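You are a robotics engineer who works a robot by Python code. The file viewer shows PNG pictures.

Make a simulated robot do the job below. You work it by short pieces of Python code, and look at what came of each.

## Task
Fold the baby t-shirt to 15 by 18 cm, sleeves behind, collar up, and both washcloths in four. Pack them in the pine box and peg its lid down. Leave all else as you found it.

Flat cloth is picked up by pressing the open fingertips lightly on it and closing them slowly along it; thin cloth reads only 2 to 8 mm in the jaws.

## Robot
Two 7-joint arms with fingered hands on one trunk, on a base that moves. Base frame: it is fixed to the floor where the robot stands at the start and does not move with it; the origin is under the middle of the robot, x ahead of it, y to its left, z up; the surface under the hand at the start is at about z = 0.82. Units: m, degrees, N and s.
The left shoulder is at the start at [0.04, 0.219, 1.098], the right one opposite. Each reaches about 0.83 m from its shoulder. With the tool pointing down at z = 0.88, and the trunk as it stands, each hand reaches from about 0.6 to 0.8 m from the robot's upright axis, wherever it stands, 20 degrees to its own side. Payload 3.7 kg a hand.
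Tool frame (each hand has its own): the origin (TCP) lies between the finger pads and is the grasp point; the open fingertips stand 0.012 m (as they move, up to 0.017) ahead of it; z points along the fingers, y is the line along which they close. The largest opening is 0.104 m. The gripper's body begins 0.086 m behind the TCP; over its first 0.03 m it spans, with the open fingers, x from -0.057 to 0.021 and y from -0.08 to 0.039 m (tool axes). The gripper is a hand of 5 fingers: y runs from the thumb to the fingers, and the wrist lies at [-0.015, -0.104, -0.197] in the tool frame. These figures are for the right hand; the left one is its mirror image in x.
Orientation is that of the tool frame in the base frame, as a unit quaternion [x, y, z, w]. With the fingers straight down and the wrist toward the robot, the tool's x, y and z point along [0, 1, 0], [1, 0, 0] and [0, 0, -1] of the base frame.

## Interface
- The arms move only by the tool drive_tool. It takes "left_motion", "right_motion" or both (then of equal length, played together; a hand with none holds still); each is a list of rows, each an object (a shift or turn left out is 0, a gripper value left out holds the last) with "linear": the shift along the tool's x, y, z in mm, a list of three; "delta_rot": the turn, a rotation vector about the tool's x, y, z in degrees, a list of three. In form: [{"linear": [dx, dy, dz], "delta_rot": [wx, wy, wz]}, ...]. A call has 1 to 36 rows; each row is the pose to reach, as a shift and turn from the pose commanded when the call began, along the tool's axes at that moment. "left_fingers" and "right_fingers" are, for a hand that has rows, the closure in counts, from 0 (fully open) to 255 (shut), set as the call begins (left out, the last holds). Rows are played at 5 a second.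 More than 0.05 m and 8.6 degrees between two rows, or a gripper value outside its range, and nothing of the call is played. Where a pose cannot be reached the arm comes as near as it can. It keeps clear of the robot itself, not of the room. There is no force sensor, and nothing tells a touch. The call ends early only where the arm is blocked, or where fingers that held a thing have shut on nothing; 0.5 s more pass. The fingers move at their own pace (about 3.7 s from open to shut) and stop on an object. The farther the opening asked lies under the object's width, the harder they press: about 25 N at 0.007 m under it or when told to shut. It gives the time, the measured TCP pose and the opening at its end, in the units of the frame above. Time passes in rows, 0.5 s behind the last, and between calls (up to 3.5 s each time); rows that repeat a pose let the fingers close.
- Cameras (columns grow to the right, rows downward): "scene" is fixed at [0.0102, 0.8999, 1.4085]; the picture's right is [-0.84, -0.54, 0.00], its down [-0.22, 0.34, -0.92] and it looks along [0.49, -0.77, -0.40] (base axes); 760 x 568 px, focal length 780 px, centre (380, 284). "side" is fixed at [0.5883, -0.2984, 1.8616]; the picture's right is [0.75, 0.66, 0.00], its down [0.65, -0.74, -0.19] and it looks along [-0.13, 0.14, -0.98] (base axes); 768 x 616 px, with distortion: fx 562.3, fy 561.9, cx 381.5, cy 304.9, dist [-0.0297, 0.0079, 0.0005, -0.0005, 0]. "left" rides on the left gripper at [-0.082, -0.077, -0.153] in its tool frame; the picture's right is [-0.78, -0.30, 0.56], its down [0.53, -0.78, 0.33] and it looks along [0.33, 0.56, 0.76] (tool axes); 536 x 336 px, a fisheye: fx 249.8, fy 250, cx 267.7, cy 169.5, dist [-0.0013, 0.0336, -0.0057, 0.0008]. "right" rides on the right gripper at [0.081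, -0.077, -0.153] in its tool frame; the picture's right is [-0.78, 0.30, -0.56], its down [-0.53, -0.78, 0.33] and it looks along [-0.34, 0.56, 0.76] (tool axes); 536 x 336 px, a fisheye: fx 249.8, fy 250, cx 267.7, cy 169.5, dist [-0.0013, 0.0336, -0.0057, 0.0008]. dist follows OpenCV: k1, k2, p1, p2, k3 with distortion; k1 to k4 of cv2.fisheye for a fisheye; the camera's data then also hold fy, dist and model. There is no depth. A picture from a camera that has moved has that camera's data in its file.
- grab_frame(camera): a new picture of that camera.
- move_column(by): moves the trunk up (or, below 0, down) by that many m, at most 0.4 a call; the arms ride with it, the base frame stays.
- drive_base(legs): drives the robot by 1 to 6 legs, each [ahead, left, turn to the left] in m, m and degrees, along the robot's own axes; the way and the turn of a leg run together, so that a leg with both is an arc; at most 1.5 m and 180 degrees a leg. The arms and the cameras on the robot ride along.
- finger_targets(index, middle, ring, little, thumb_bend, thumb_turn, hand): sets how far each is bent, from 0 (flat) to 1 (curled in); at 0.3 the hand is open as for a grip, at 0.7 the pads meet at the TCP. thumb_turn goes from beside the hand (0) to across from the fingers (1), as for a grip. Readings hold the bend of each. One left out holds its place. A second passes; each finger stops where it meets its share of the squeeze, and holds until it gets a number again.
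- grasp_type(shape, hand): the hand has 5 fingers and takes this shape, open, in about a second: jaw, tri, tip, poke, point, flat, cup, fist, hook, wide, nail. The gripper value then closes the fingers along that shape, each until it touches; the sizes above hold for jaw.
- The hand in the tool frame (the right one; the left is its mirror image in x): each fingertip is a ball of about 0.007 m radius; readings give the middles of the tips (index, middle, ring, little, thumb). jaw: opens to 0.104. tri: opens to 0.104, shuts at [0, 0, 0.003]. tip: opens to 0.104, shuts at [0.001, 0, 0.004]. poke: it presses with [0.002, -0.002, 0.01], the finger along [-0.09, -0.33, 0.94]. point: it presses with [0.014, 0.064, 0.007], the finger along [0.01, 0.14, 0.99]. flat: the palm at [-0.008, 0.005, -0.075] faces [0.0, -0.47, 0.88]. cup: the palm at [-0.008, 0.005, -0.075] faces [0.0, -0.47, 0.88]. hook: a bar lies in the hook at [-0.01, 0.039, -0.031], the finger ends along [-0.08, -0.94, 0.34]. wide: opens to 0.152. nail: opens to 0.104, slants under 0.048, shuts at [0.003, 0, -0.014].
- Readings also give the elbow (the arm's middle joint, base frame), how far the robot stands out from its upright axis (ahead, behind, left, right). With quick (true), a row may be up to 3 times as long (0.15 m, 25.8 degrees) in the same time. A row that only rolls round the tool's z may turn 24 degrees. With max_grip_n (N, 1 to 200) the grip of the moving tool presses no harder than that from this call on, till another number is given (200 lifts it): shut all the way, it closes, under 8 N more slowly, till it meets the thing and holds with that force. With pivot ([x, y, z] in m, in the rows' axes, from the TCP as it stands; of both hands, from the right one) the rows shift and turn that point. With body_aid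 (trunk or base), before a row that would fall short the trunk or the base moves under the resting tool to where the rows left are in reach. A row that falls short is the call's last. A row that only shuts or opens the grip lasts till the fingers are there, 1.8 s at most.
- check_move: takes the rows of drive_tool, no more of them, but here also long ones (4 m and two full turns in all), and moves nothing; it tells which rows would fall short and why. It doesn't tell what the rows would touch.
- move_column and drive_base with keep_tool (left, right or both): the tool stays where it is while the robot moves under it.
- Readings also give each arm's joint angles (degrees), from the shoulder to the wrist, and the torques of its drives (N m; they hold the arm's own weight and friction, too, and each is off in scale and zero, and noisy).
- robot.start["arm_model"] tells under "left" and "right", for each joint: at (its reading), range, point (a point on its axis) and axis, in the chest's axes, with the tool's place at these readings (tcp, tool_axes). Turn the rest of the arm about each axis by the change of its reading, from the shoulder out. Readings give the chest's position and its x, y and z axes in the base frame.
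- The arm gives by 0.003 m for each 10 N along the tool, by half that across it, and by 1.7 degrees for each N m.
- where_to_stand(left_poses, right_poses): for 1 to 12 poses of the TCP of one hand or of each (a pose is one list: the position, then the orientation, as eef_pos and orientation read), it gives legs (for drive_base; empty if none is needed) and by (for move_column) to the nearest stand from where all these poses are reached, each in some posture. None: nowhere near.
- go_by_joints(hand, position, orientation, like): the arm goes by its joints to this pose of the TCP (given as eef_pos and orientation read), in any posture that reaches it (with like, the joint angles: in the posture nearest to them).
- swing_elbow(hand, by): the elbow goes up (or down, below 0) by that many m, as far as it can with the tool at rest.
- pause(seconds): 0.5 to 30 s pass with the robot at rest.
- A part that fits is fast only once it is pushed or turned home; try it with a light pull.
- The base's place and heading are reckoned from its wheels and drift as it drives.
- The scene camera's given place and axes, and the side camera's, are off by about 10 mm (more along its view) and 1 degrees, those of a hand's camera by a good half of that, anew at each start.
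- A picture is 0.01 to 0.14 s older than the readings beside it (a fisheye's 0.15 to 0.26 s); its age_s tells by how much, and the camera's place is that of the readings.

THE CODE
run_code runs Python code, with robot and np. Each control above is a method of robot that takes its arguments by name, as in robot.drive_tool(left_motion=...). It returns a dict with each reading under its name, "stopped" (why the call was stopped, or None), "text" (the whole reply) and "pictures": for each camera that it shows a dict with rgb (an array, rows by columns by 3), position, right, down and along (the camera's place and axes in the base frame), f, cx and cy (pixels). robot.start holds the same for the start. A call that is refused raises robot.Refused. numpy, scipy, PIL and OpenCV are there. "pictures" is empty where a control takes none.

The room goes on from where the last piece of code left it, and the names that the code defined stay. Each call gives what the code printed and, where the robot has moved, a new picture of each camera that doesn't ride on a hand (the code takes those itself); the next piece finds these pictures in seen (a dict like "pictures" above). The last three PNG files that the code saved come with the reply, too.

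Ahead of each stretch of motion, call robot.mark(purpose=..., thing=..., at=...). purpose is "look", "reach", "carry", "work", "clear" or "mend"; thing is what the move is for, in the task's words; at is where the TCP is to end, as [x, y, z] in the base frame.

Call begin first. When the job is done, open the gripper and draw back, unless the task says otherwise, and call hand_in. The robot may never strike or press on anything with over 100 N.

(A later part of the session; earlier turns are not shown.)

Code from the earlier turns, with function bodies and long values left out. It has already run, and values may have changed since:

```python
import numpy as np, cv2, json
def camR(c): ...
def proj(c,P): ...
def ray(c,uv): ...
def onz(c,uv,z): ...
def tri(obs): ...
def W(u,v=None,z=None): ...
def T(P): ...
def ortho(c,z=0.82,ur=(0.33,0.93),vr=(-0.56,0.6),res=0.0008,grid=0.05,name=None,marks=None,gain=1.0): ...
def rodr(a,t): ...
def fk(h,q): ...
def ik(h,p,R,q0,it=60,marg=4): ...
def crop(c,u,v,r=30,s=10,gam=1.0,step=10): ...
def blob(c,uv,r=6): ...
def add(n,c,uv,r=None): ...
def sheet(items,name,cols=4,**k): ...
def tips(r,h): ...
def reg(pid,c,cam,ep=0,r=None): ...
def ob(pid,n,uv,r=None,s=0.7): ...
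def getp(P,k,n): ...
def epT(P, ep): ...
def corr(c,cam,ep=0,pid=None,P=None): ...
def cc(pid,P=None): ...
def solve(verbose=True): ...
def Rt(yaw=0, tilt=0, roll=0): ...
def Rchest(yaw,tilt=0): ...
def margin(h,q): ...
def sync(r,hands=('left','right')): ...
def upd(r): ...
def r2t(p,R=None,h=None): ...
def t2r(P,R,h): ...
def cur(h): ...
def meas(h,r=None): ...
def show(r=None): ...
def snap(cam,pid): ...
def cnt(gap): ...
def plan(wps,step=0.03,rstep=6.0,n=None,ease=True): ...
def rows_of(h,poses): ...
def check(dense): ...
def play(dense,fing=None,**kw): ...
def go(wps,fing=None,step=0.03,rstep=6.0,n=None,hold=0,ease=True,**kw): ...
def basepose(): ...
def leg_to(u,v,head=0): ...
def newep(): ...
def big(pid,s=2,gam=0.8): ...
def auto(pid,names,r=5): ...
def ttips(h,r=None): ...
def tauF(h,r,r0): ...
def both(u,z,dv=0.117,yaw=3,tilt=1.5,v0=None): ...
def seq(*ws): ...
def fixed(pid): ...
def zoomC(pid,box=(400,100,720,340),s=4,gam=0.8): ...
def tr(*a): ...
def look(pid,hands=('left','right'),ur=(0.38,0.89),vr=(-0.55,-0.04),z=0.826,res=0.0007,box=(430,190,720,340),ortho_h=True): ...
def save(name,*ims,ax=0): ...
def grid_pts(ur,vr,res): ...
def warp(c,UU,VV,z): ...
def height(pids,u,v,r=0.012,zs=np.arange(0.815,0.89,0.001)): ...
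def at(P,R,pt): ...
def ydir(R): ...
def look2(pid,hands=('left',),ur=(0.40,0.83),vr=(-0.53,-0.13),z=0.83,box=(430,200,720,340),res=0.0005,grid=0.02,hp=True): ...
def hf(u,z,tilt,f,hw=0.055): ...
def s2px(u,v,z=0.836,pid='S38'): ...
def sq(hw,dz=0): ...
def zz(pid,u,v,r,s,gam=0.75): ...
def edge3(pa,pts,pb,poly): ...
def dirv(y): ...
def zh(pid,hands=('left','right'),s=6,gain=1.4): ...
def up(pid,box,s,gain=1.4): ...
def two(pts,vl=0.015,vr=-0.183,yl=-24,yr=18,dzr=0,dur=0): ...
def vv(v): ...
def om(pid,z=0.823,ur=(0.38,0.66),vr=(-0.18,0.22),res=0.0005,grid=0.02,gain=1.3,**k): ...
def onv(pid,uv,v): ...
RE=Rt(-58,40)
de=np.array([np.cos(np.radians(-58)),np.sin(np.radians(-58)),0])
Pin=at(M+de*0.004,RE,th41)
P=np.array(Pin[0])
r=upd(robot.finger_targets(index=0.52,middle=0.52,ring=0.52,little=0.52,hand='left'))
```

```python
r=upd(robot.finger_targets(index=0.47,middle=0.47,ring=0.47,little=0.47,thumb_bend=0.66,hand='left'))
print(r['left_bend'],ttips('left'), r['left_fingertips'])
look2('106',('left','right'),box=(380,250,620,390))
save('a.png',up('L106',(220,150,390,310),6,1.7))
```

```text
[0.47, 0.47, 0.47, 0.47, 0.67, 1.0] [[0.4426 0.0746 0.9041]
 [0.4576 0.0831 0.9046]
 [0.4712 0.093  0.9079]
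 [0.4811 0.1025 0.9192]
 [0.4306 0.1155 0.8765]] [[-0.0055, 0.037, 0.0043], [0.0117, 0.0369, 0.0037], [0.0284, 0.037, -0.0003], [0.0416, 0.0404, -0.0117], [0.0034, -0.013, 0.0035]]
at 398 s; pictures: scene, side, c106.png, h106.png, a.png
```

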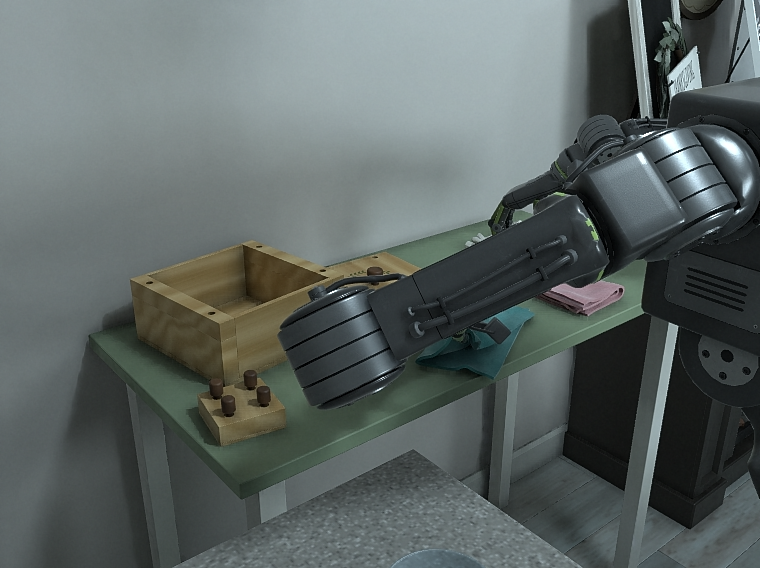

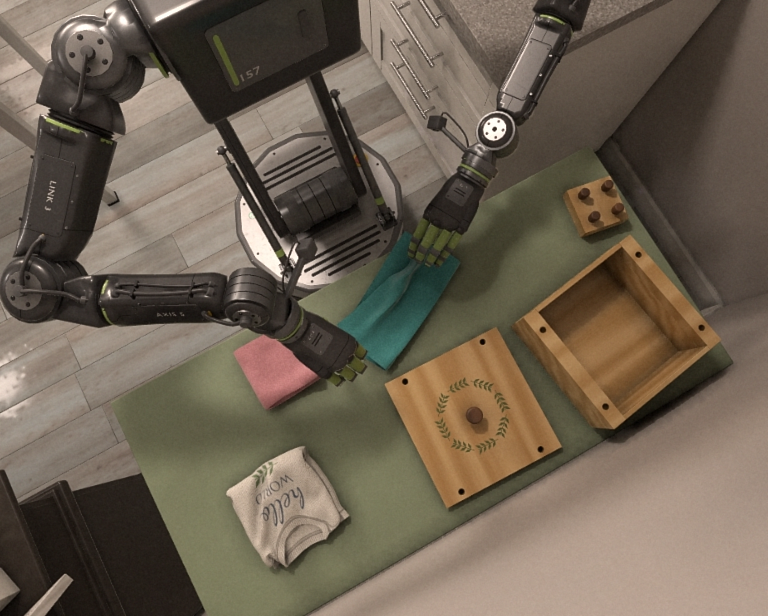

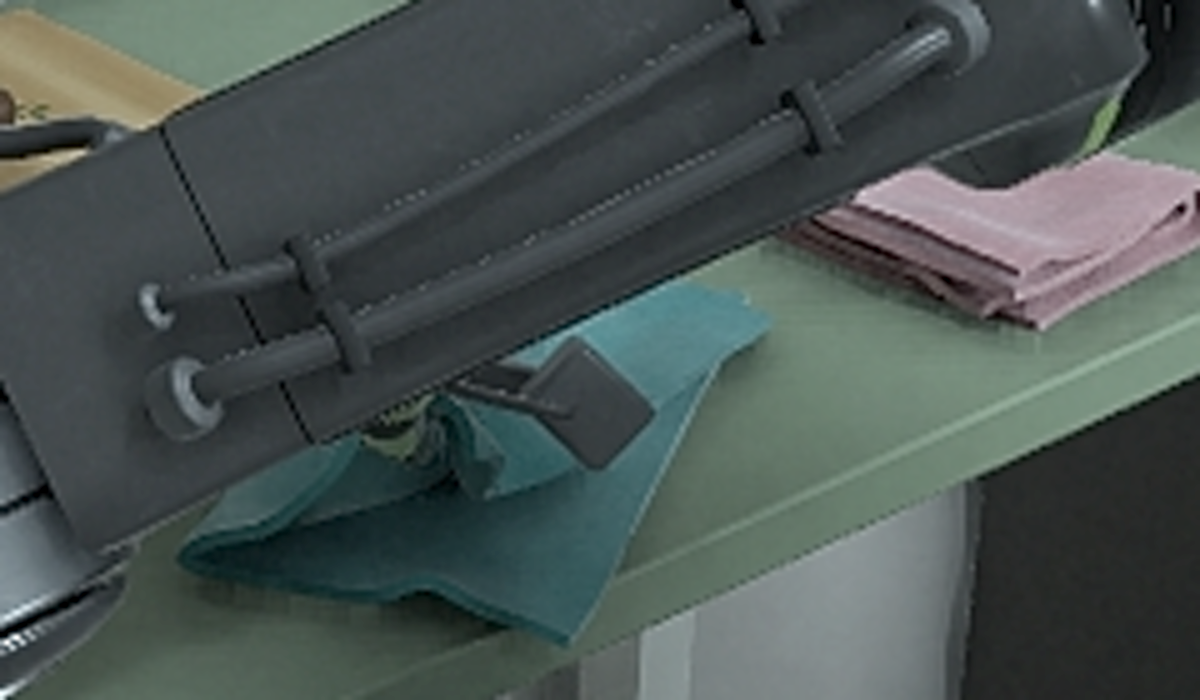

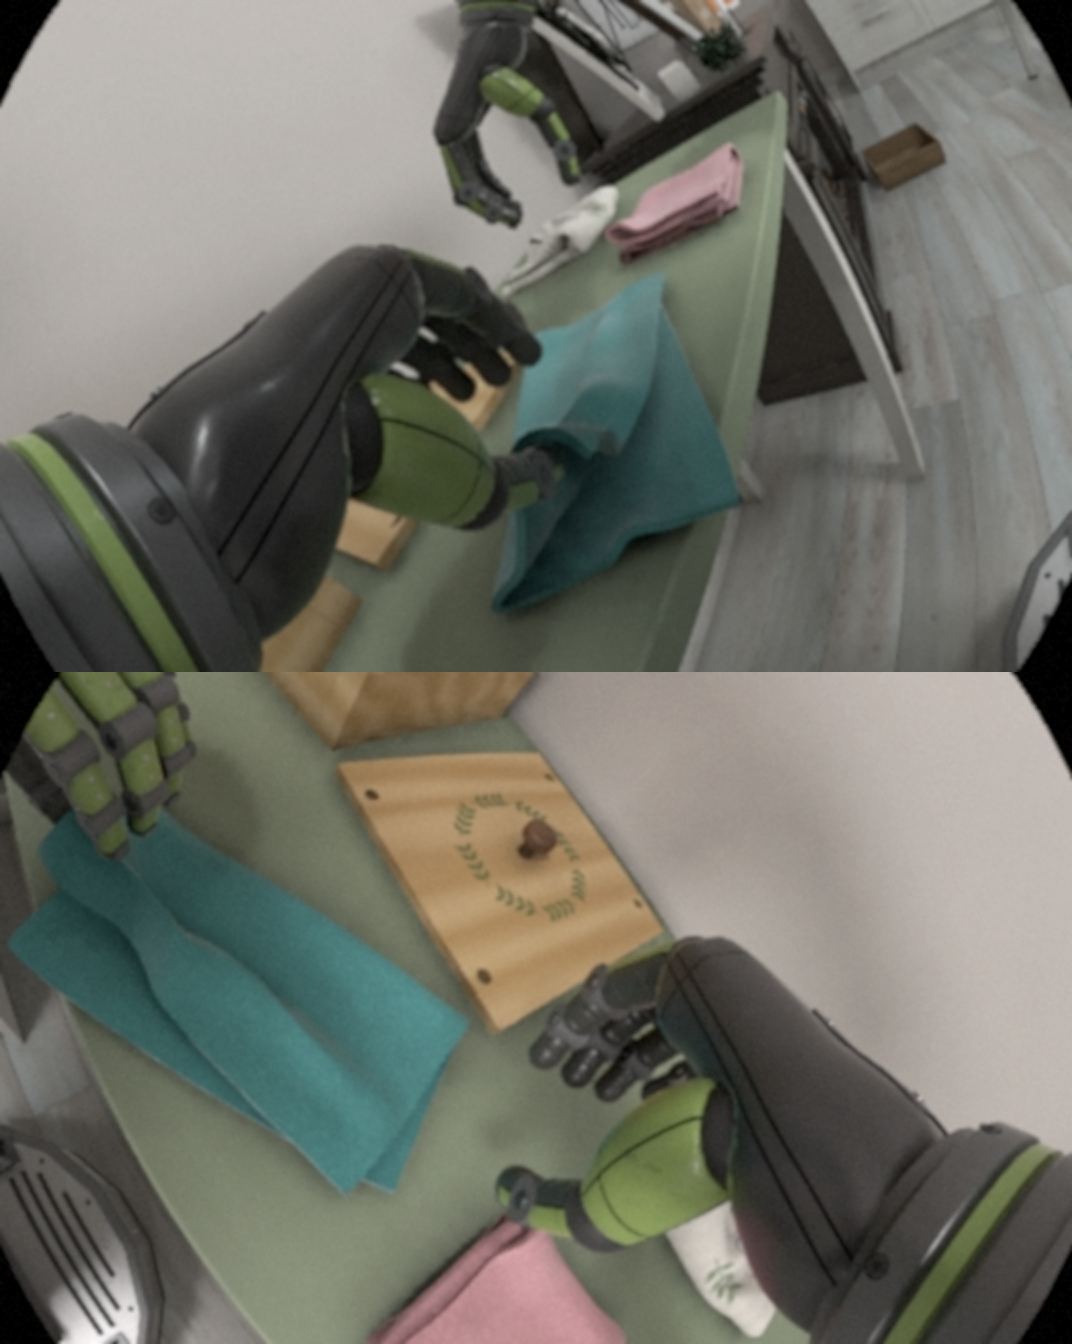

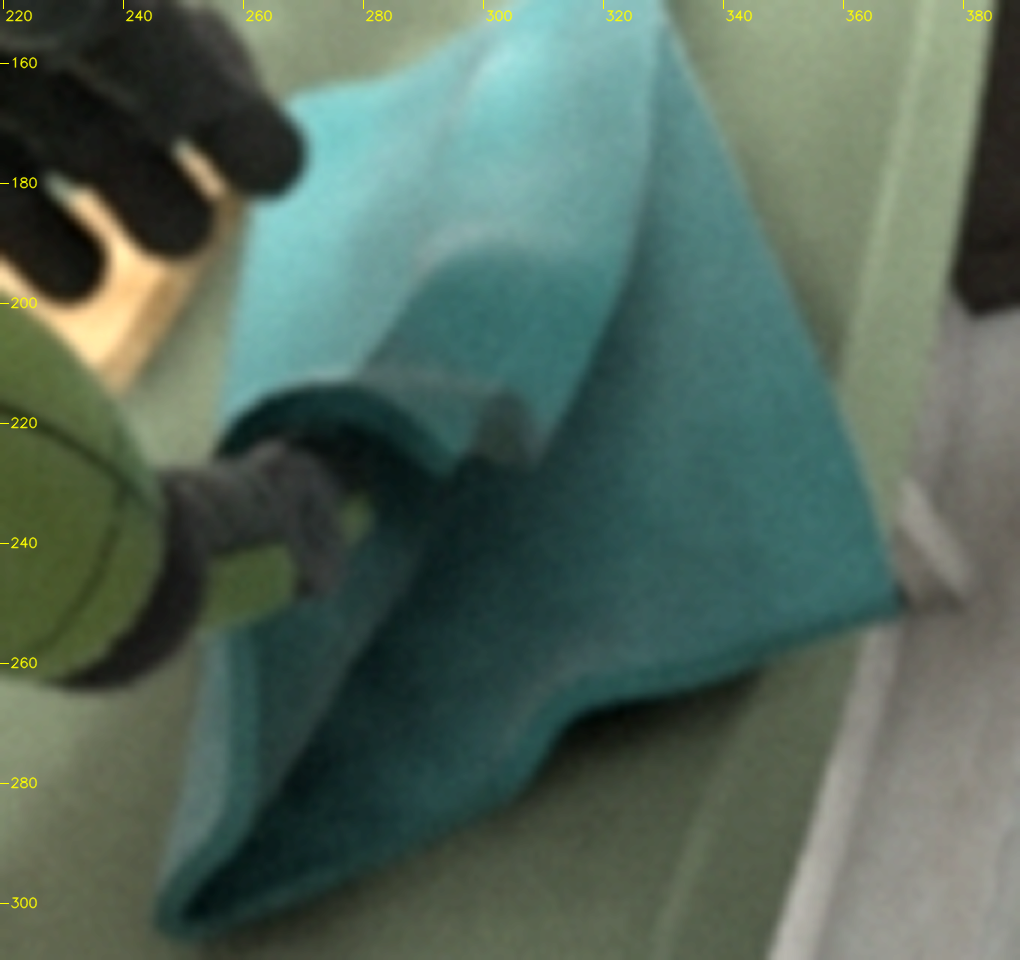

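```python
thb=np.array([0.0034,-0.013,0.0035])
ac=np.array([-0.88,-0.475,0]); al=np.array([0.475,-0.88,0])
T0=np.array([0.4306,0.1155,0.8765])
w={'left':[at(T0+ac*0.016+al*0.004+[0,0,-0.008],Rt(-62,32),thb),at(T0+ac*0.034+al*0.006+[0,0,-0.026],Rt(-62,29),thb)]}
d=plan(w,0.006,3)
robot.mark(purpose='mend',thing='teal washcloth',at=W(*w['left'][-1][0]).tolist())
r=play(d); show()
print(T(np.array(r['left_elbow'])),ttips('left'))
look2('107',('left','right'),box=(380,250,620,390))
save('a.png',om('S107',z=0.83,ur=(0.36,0.62),vr=(-0.16,0.18),res=0.0004),om('R107',z=0.83,ur=(0.36,0.62),vr=(-0.16,0.18),res=0.0004),ax=0)
```

```text
t 400.4 stopped None chest [0.0356, 0.0002, 1.197] base [0.0308, -0.0009, -19.1]
left at [0.4051 0.0847 0.8605] cmd [0.4051 0.0839 0.8599] gap 0.0357 q [64.0, 61.0, -107.0, 122.0, 138.0, 9.0, -79.0] tau [7.9, 1.16, 6.45, 2.8, -0.26, 0.26, 0.18]
right at [ 0.5312 -0.1123  0.9297] cmd [ 0.5315 -0.1121  0.9297] gap 0.0409 q [65.0, 48.0, -74.0, 113.0, 50.0, -60.0, 38.0] tau [13.23, 1.63, 5.27, 1.01, -0.18, 0.54, -0.03]
[0.2175 0.5008 1.1169] [[0.4165 0.0518 0.8749]
 [0.4314 0.0603 0.8755]
 [0.4452 0.0698 0.879 ]
 [0.4556 0.0784 0.8907]
 [0.4036 0.0947 0.851 ]]
at 400 s; pictures: scene, side, c107.png, h107.png, a.png
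```

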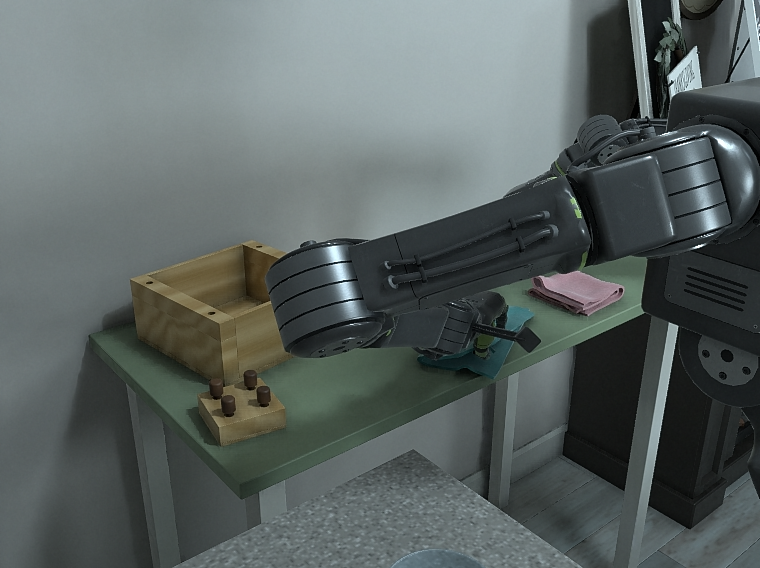

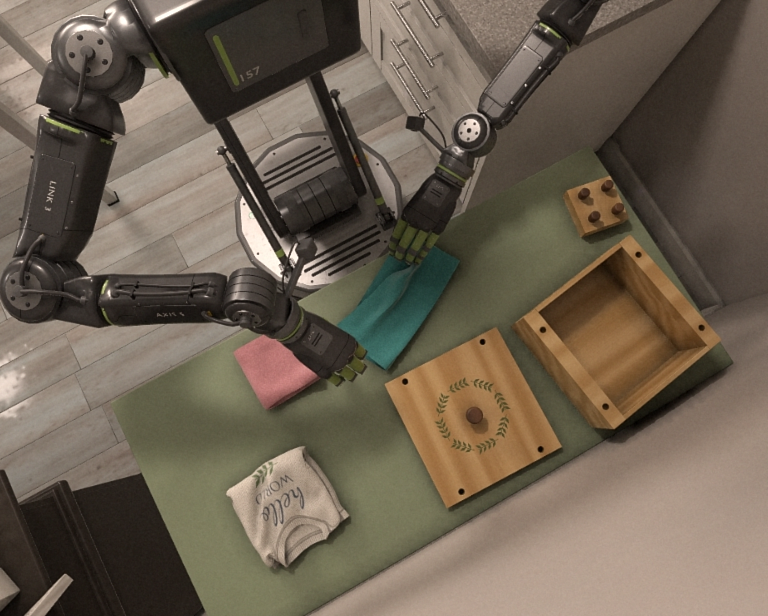

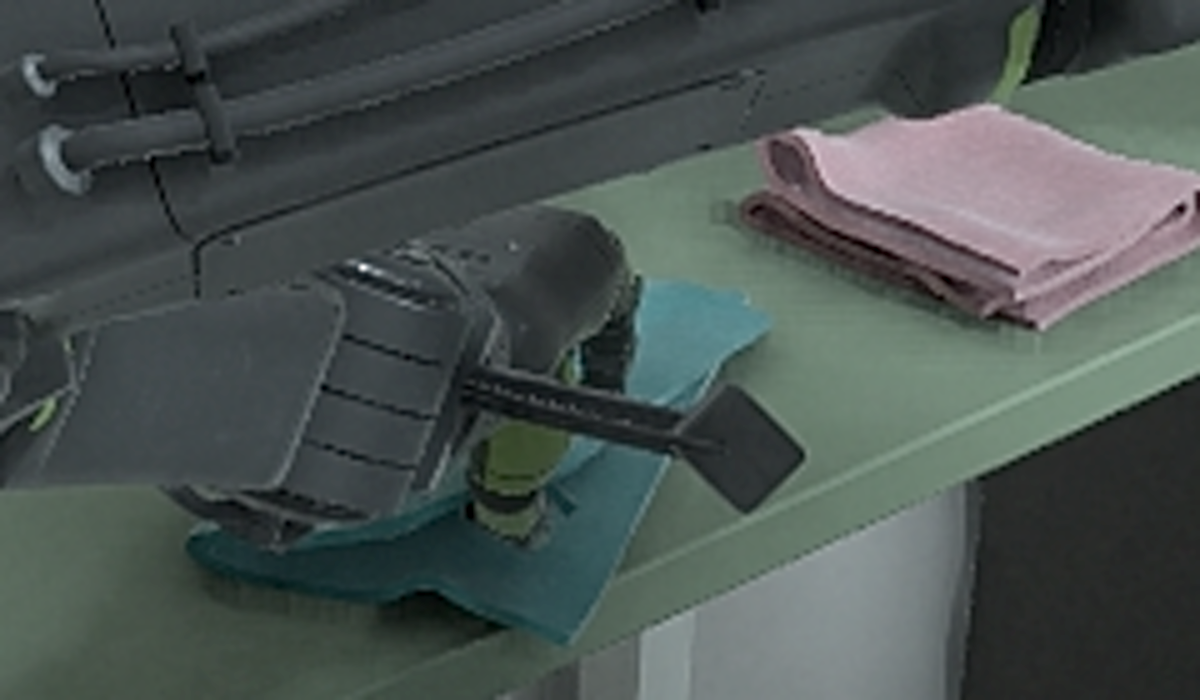

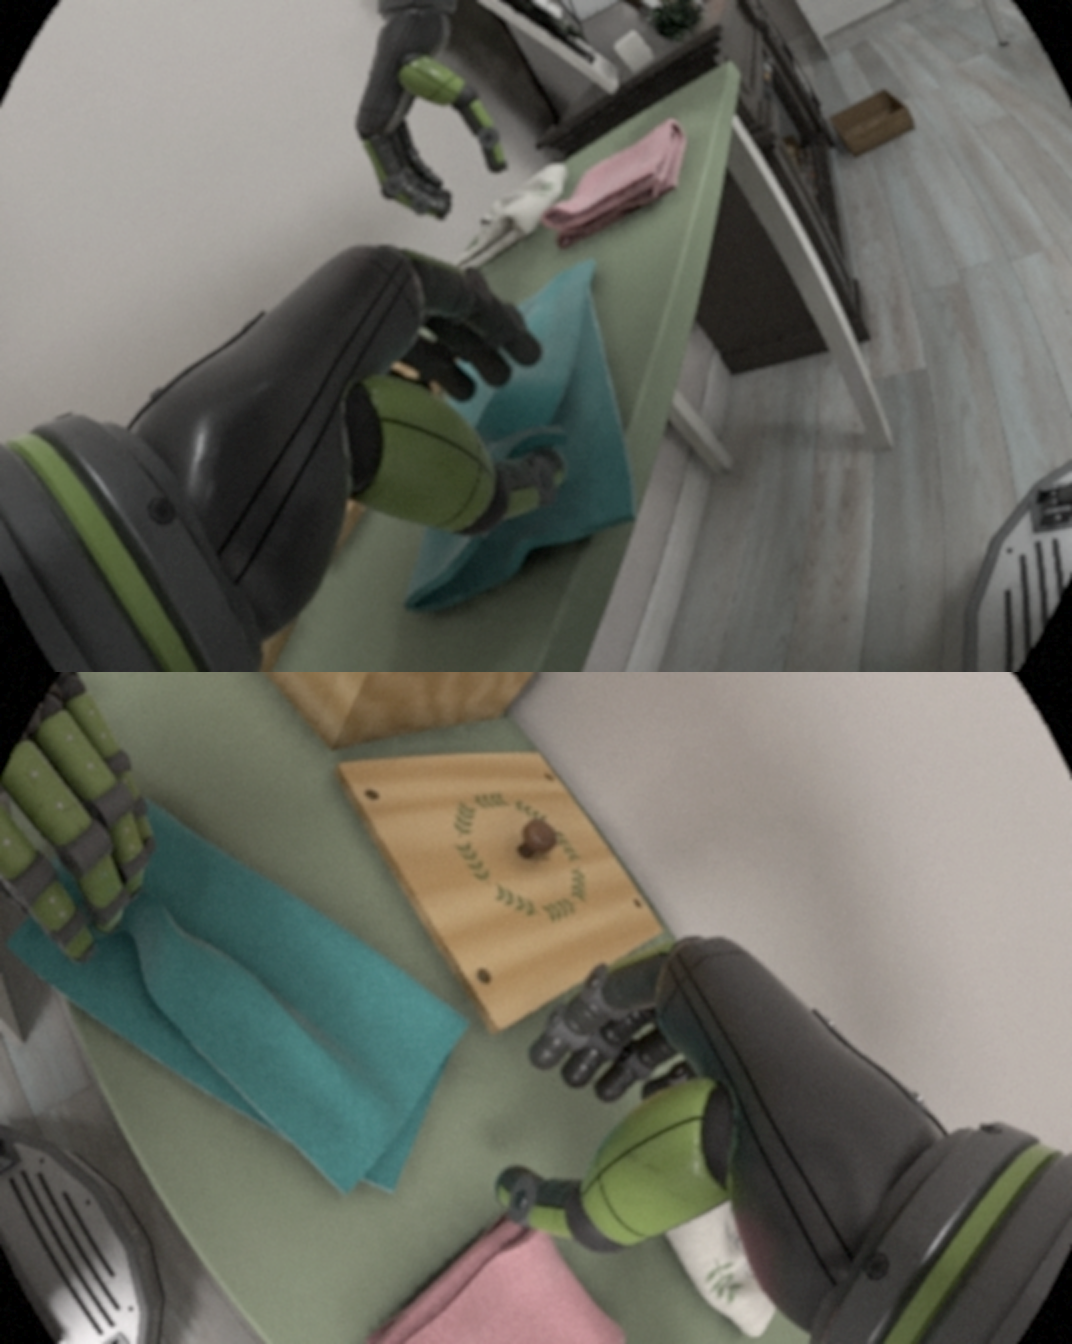

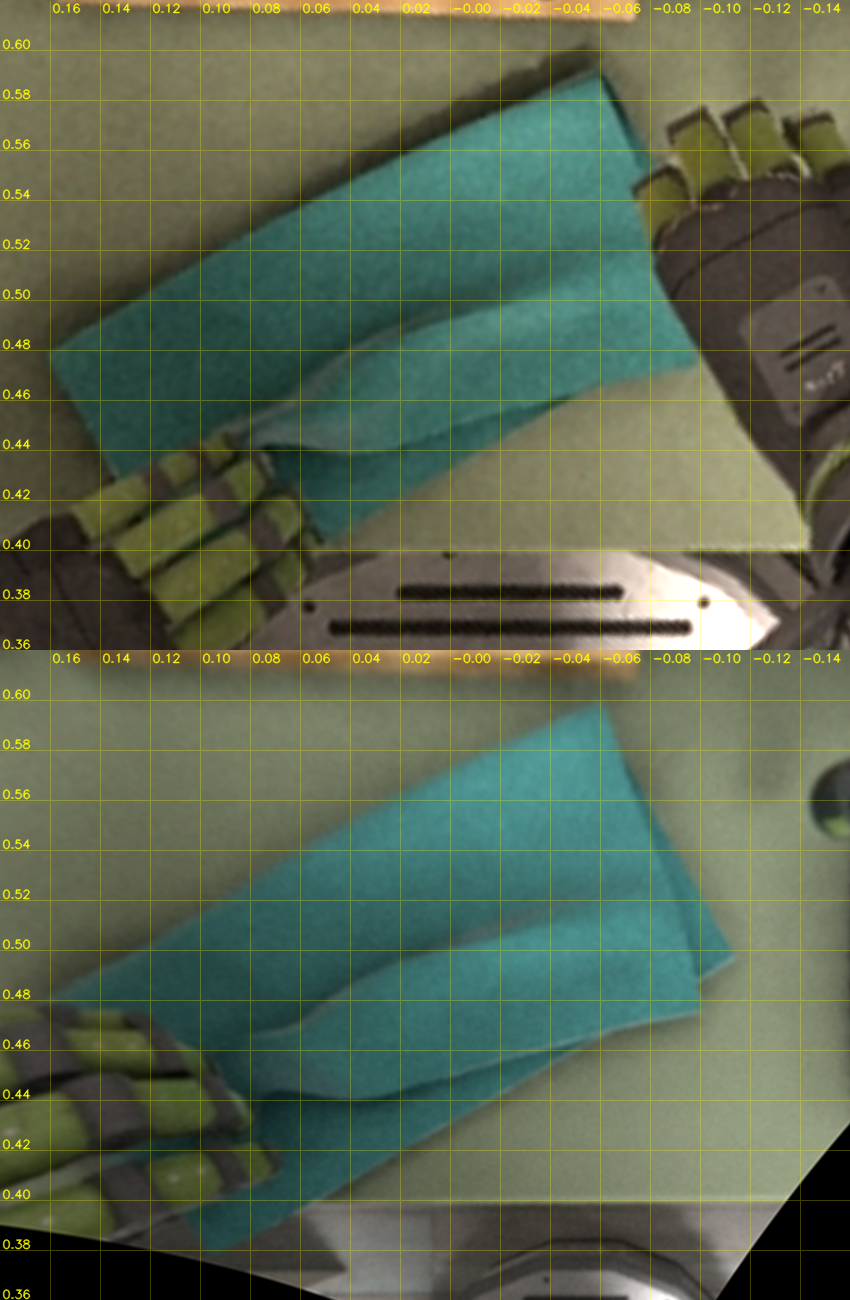

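```python
save('a.png',up('L107',(200,150,340,310),7,1.9))
save('b.png',up('R107',(0,70,150,220),6,1.7),up('C107',(450,310,530,390),8,1.7),ax=1)
```

```text
at 400 s; pictures: a.png, b.png
```

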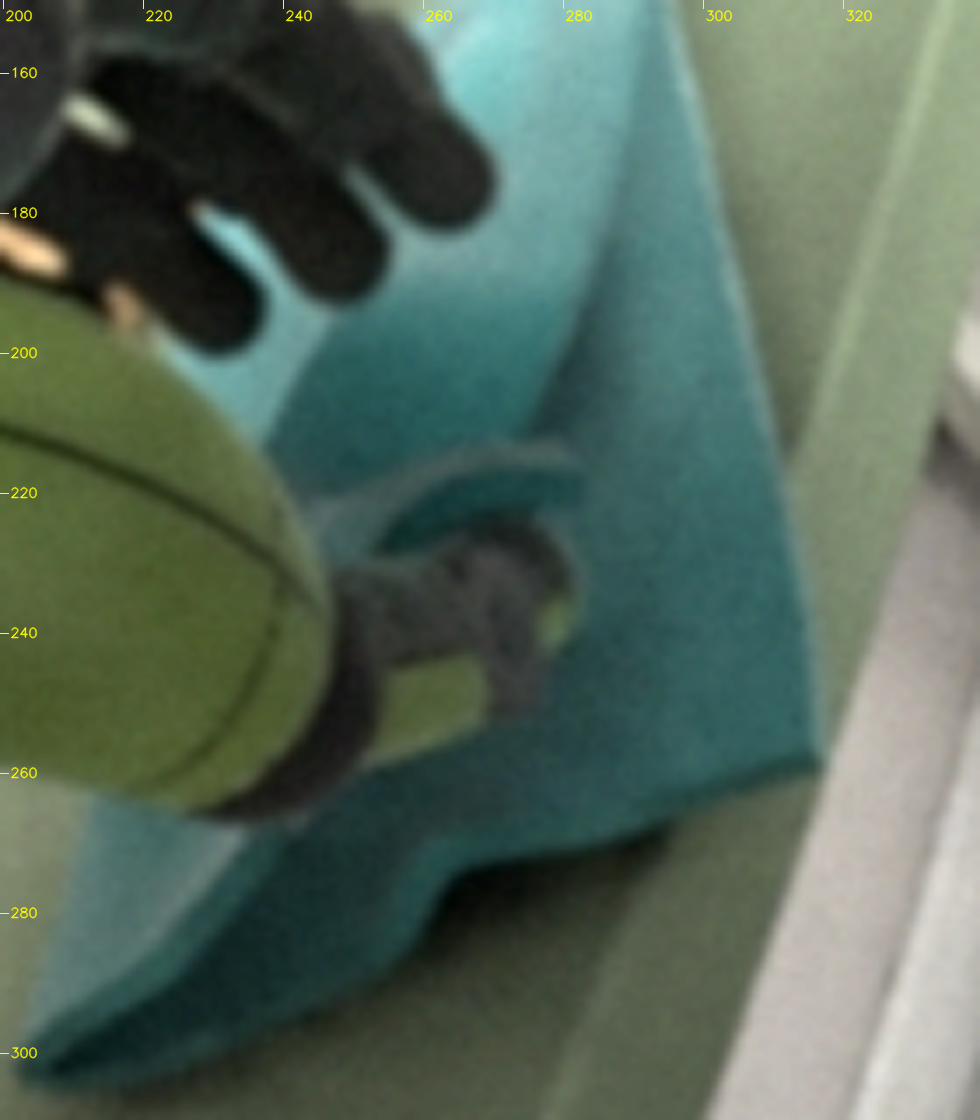

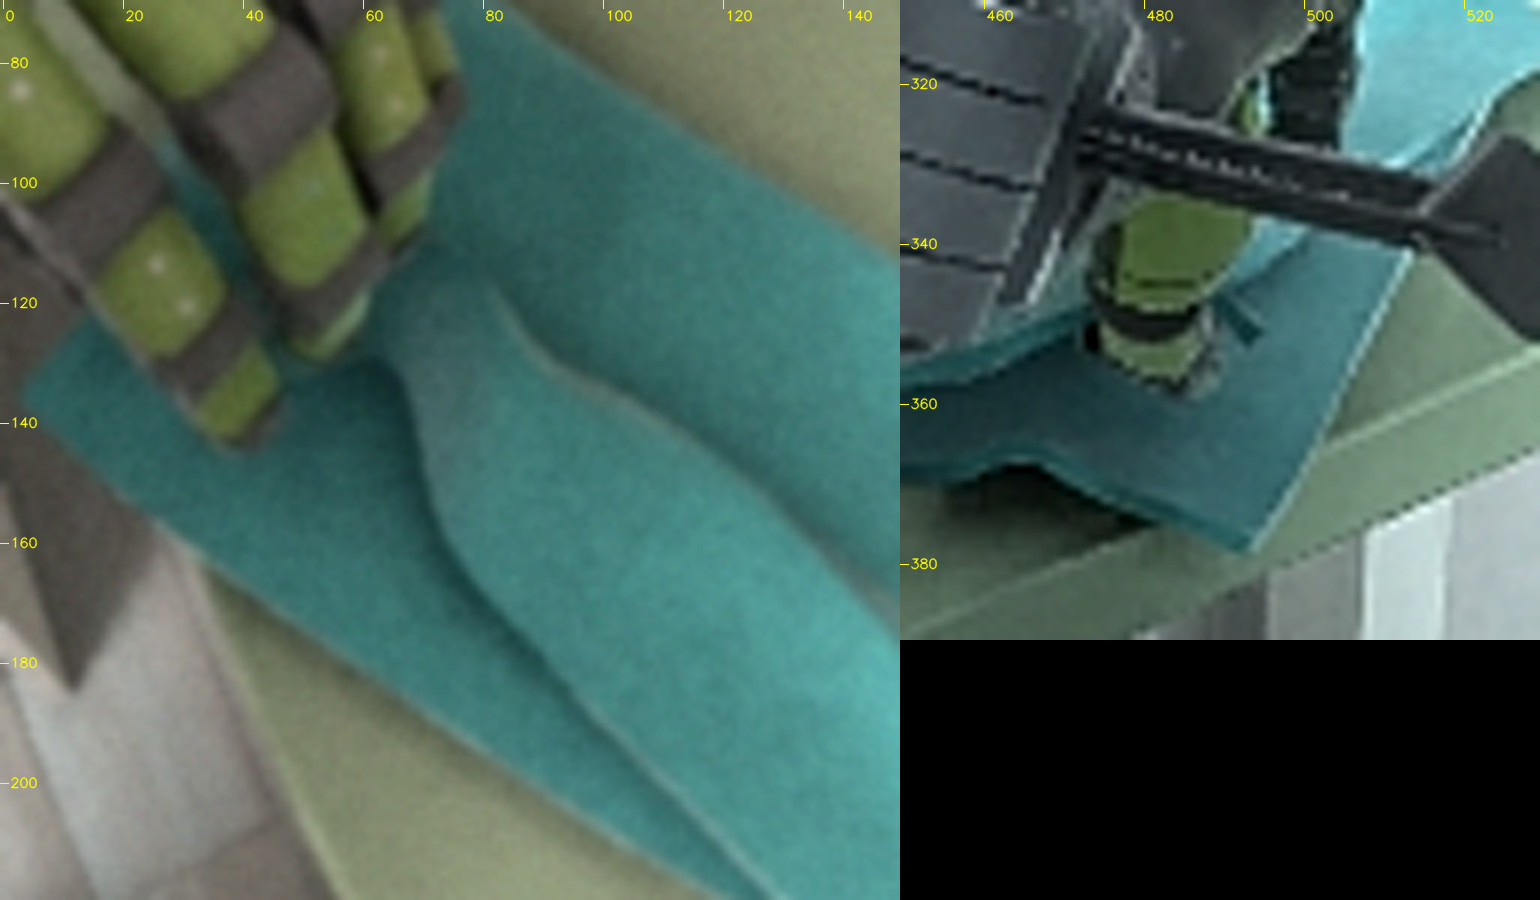

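```python
robot.mark(purpose='mend',thing='teal washcloth',at=W(0.395,0.115,0.885).tolist())
r=upd(robot.finger_targets(index=0.71,middle=0.71,ring=0.66,little=0.66,thumb_bend=0.72,hand='left'))
print(r['left_bend'],ttips('left'), r['left_fingertips'])
look2('108',('left','right'),box=(380,250,620,390))
save('a.png',up('L108',(200,150,340,310),7,1.9))
```

```text
[0.67, 0.68, 0.66, 0.65, 0.72, 1.0] [[0.4059 0.0719 0.8606]
 [0.4193 0.0813 0.861 ]
 [0.4343 0.0874 0.8668]
 [0.4468 0.0985 0.879 ]
 [0.405  0.0898 0.8556]] [[-0.0056, 0.0102, 0.0055], [0.0107, 0.0087, 0.0042], [0.0268, 0.013, 0.0], [0.0431, 0.0156, -0.0124], [0.0021, -0.0064, 0.0018]]
at 402 s; pictures: scene, side, c108.png, h108.png, a.png
```

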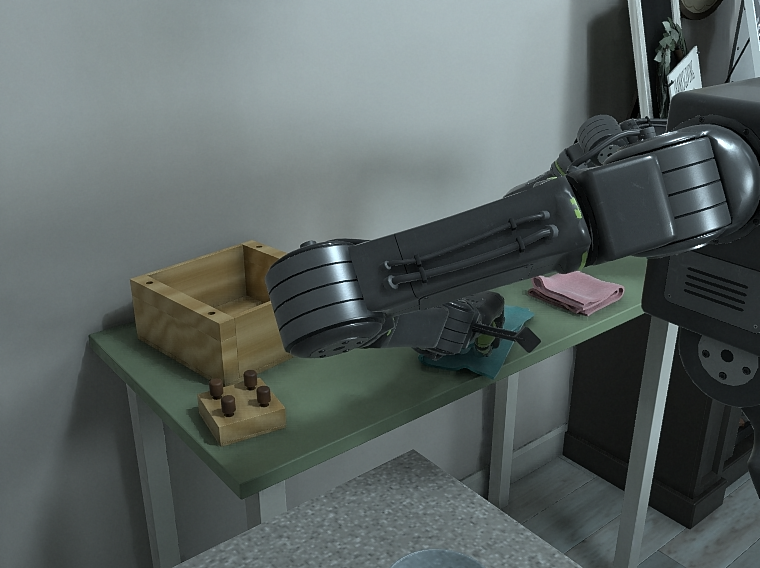

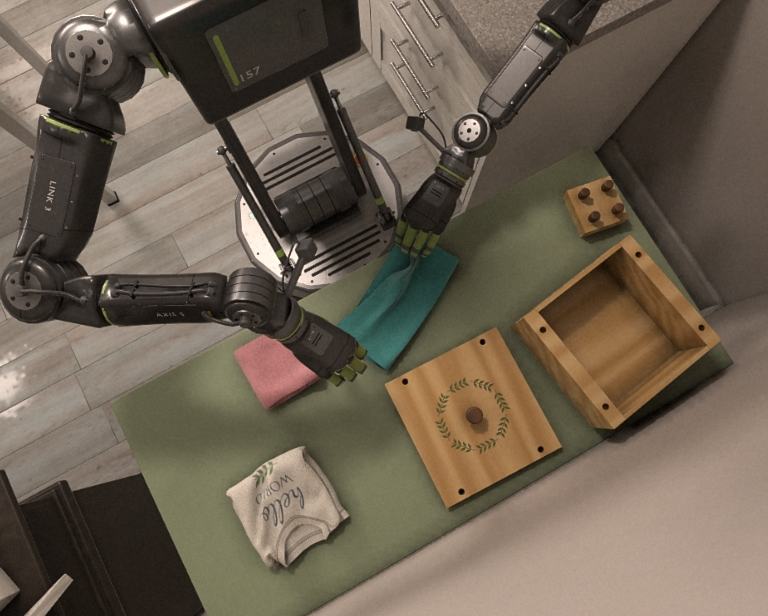

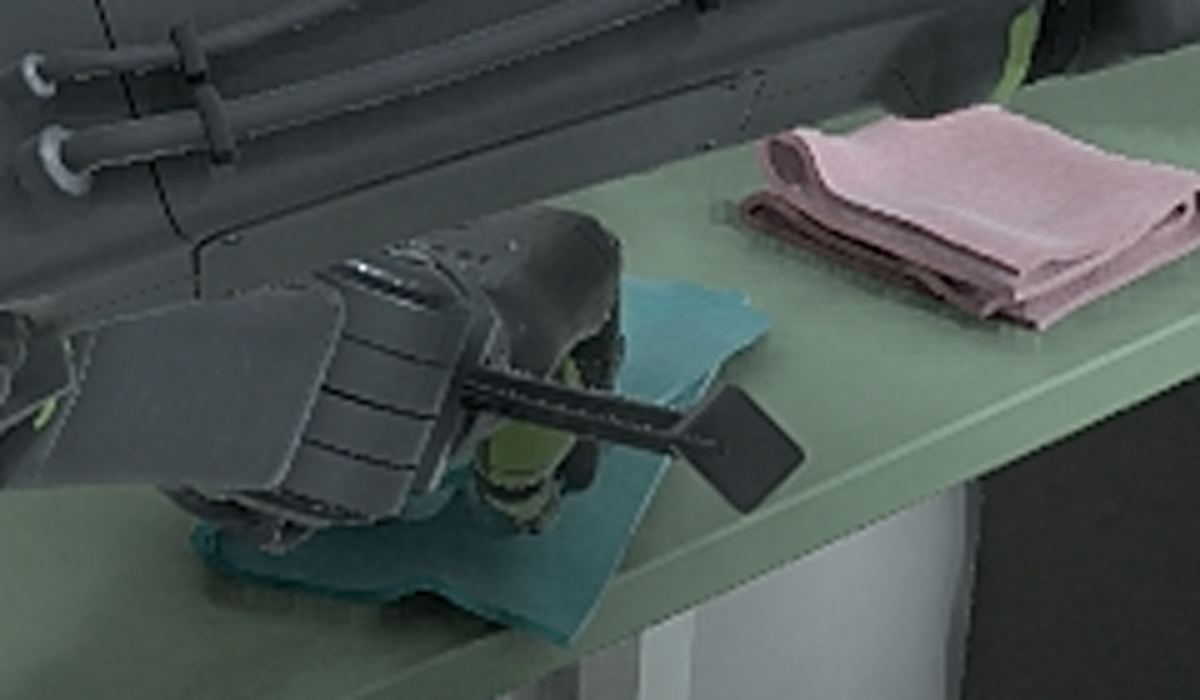

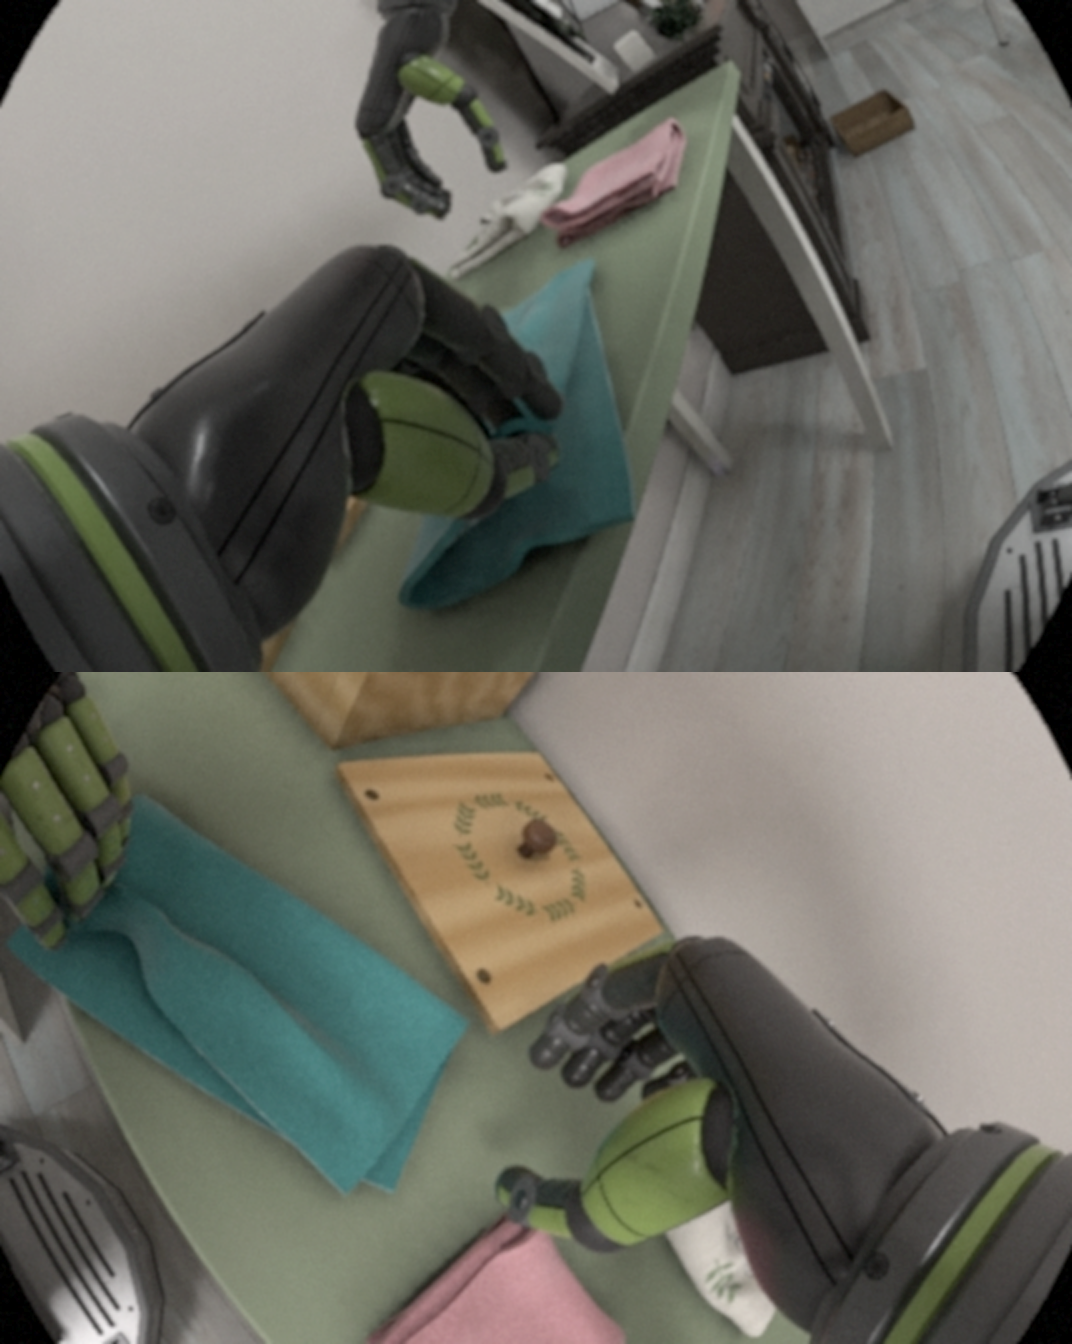

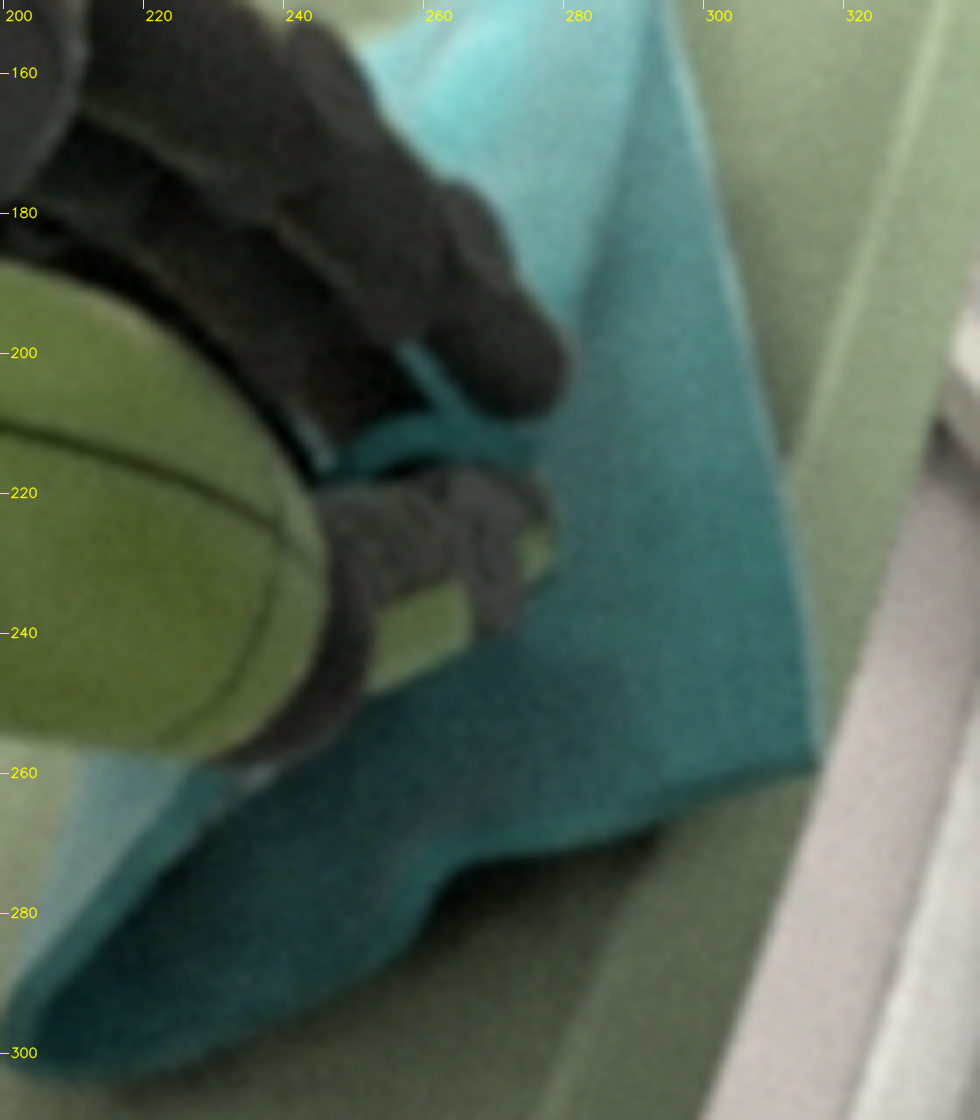

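```python
w={'left':[((0.404,0.100,0.877),Rt(-62,30)),((0.398,0.118,0.887),Rt(-62,32))]}
r=play(plan(w,0.007,3)); show()
print(T(np.array(r['left_elbow'])),ttips('left'))
look2('109',('left','right'),box=(380,250,620,390))
save('a.png',om('S109',z=0.83,ur=(0.36,0.62),vr=(-0.16,0.18),res=0.0004),om('R109',z=0.83,ur=(0.36,0.62),vr=(-0.16,0.18),res=0.0004),ax=0)
```

```text
t 404.0 stopped None chest [0.0354, 0.0005, 1.197] base [0.0308, -0.0009, -19.1]
left at [0.3977 0.1192 0.887 ] cmd [0.398 0.118 0.887] gap 0.0016 q [47.0, 70.0, -86.0, 125.0, 132.0, -2.0, -76.0] tau [7.46, 3.37, 5.97, 3.26, 0.04, 0.32, 0.14]
right at [ 0.5313 -0.1122  0.9297] cmd [ 0.5315 -0.1121  0.9297] gap 0.0409 q [65.0, 48.0, -74.0, 113.0, 50.0, -60.0, 38.0] tau [13.42, 1.09, 5.25, 0.86, -0.18, 0.5, -0.1]
[0.1592 0.5248 1.1128] [[0.3967 0.108  0.8877]
 [0.4111 0.1164 0.8875]
 [0.4266 0.1222 0.8937]
 [0.4386 0.1336 0.9044]
 [0.3976 0.1235 0.8803]]
at 404 s; pictures: scene, side, c109.png, h109.png, a.png
```

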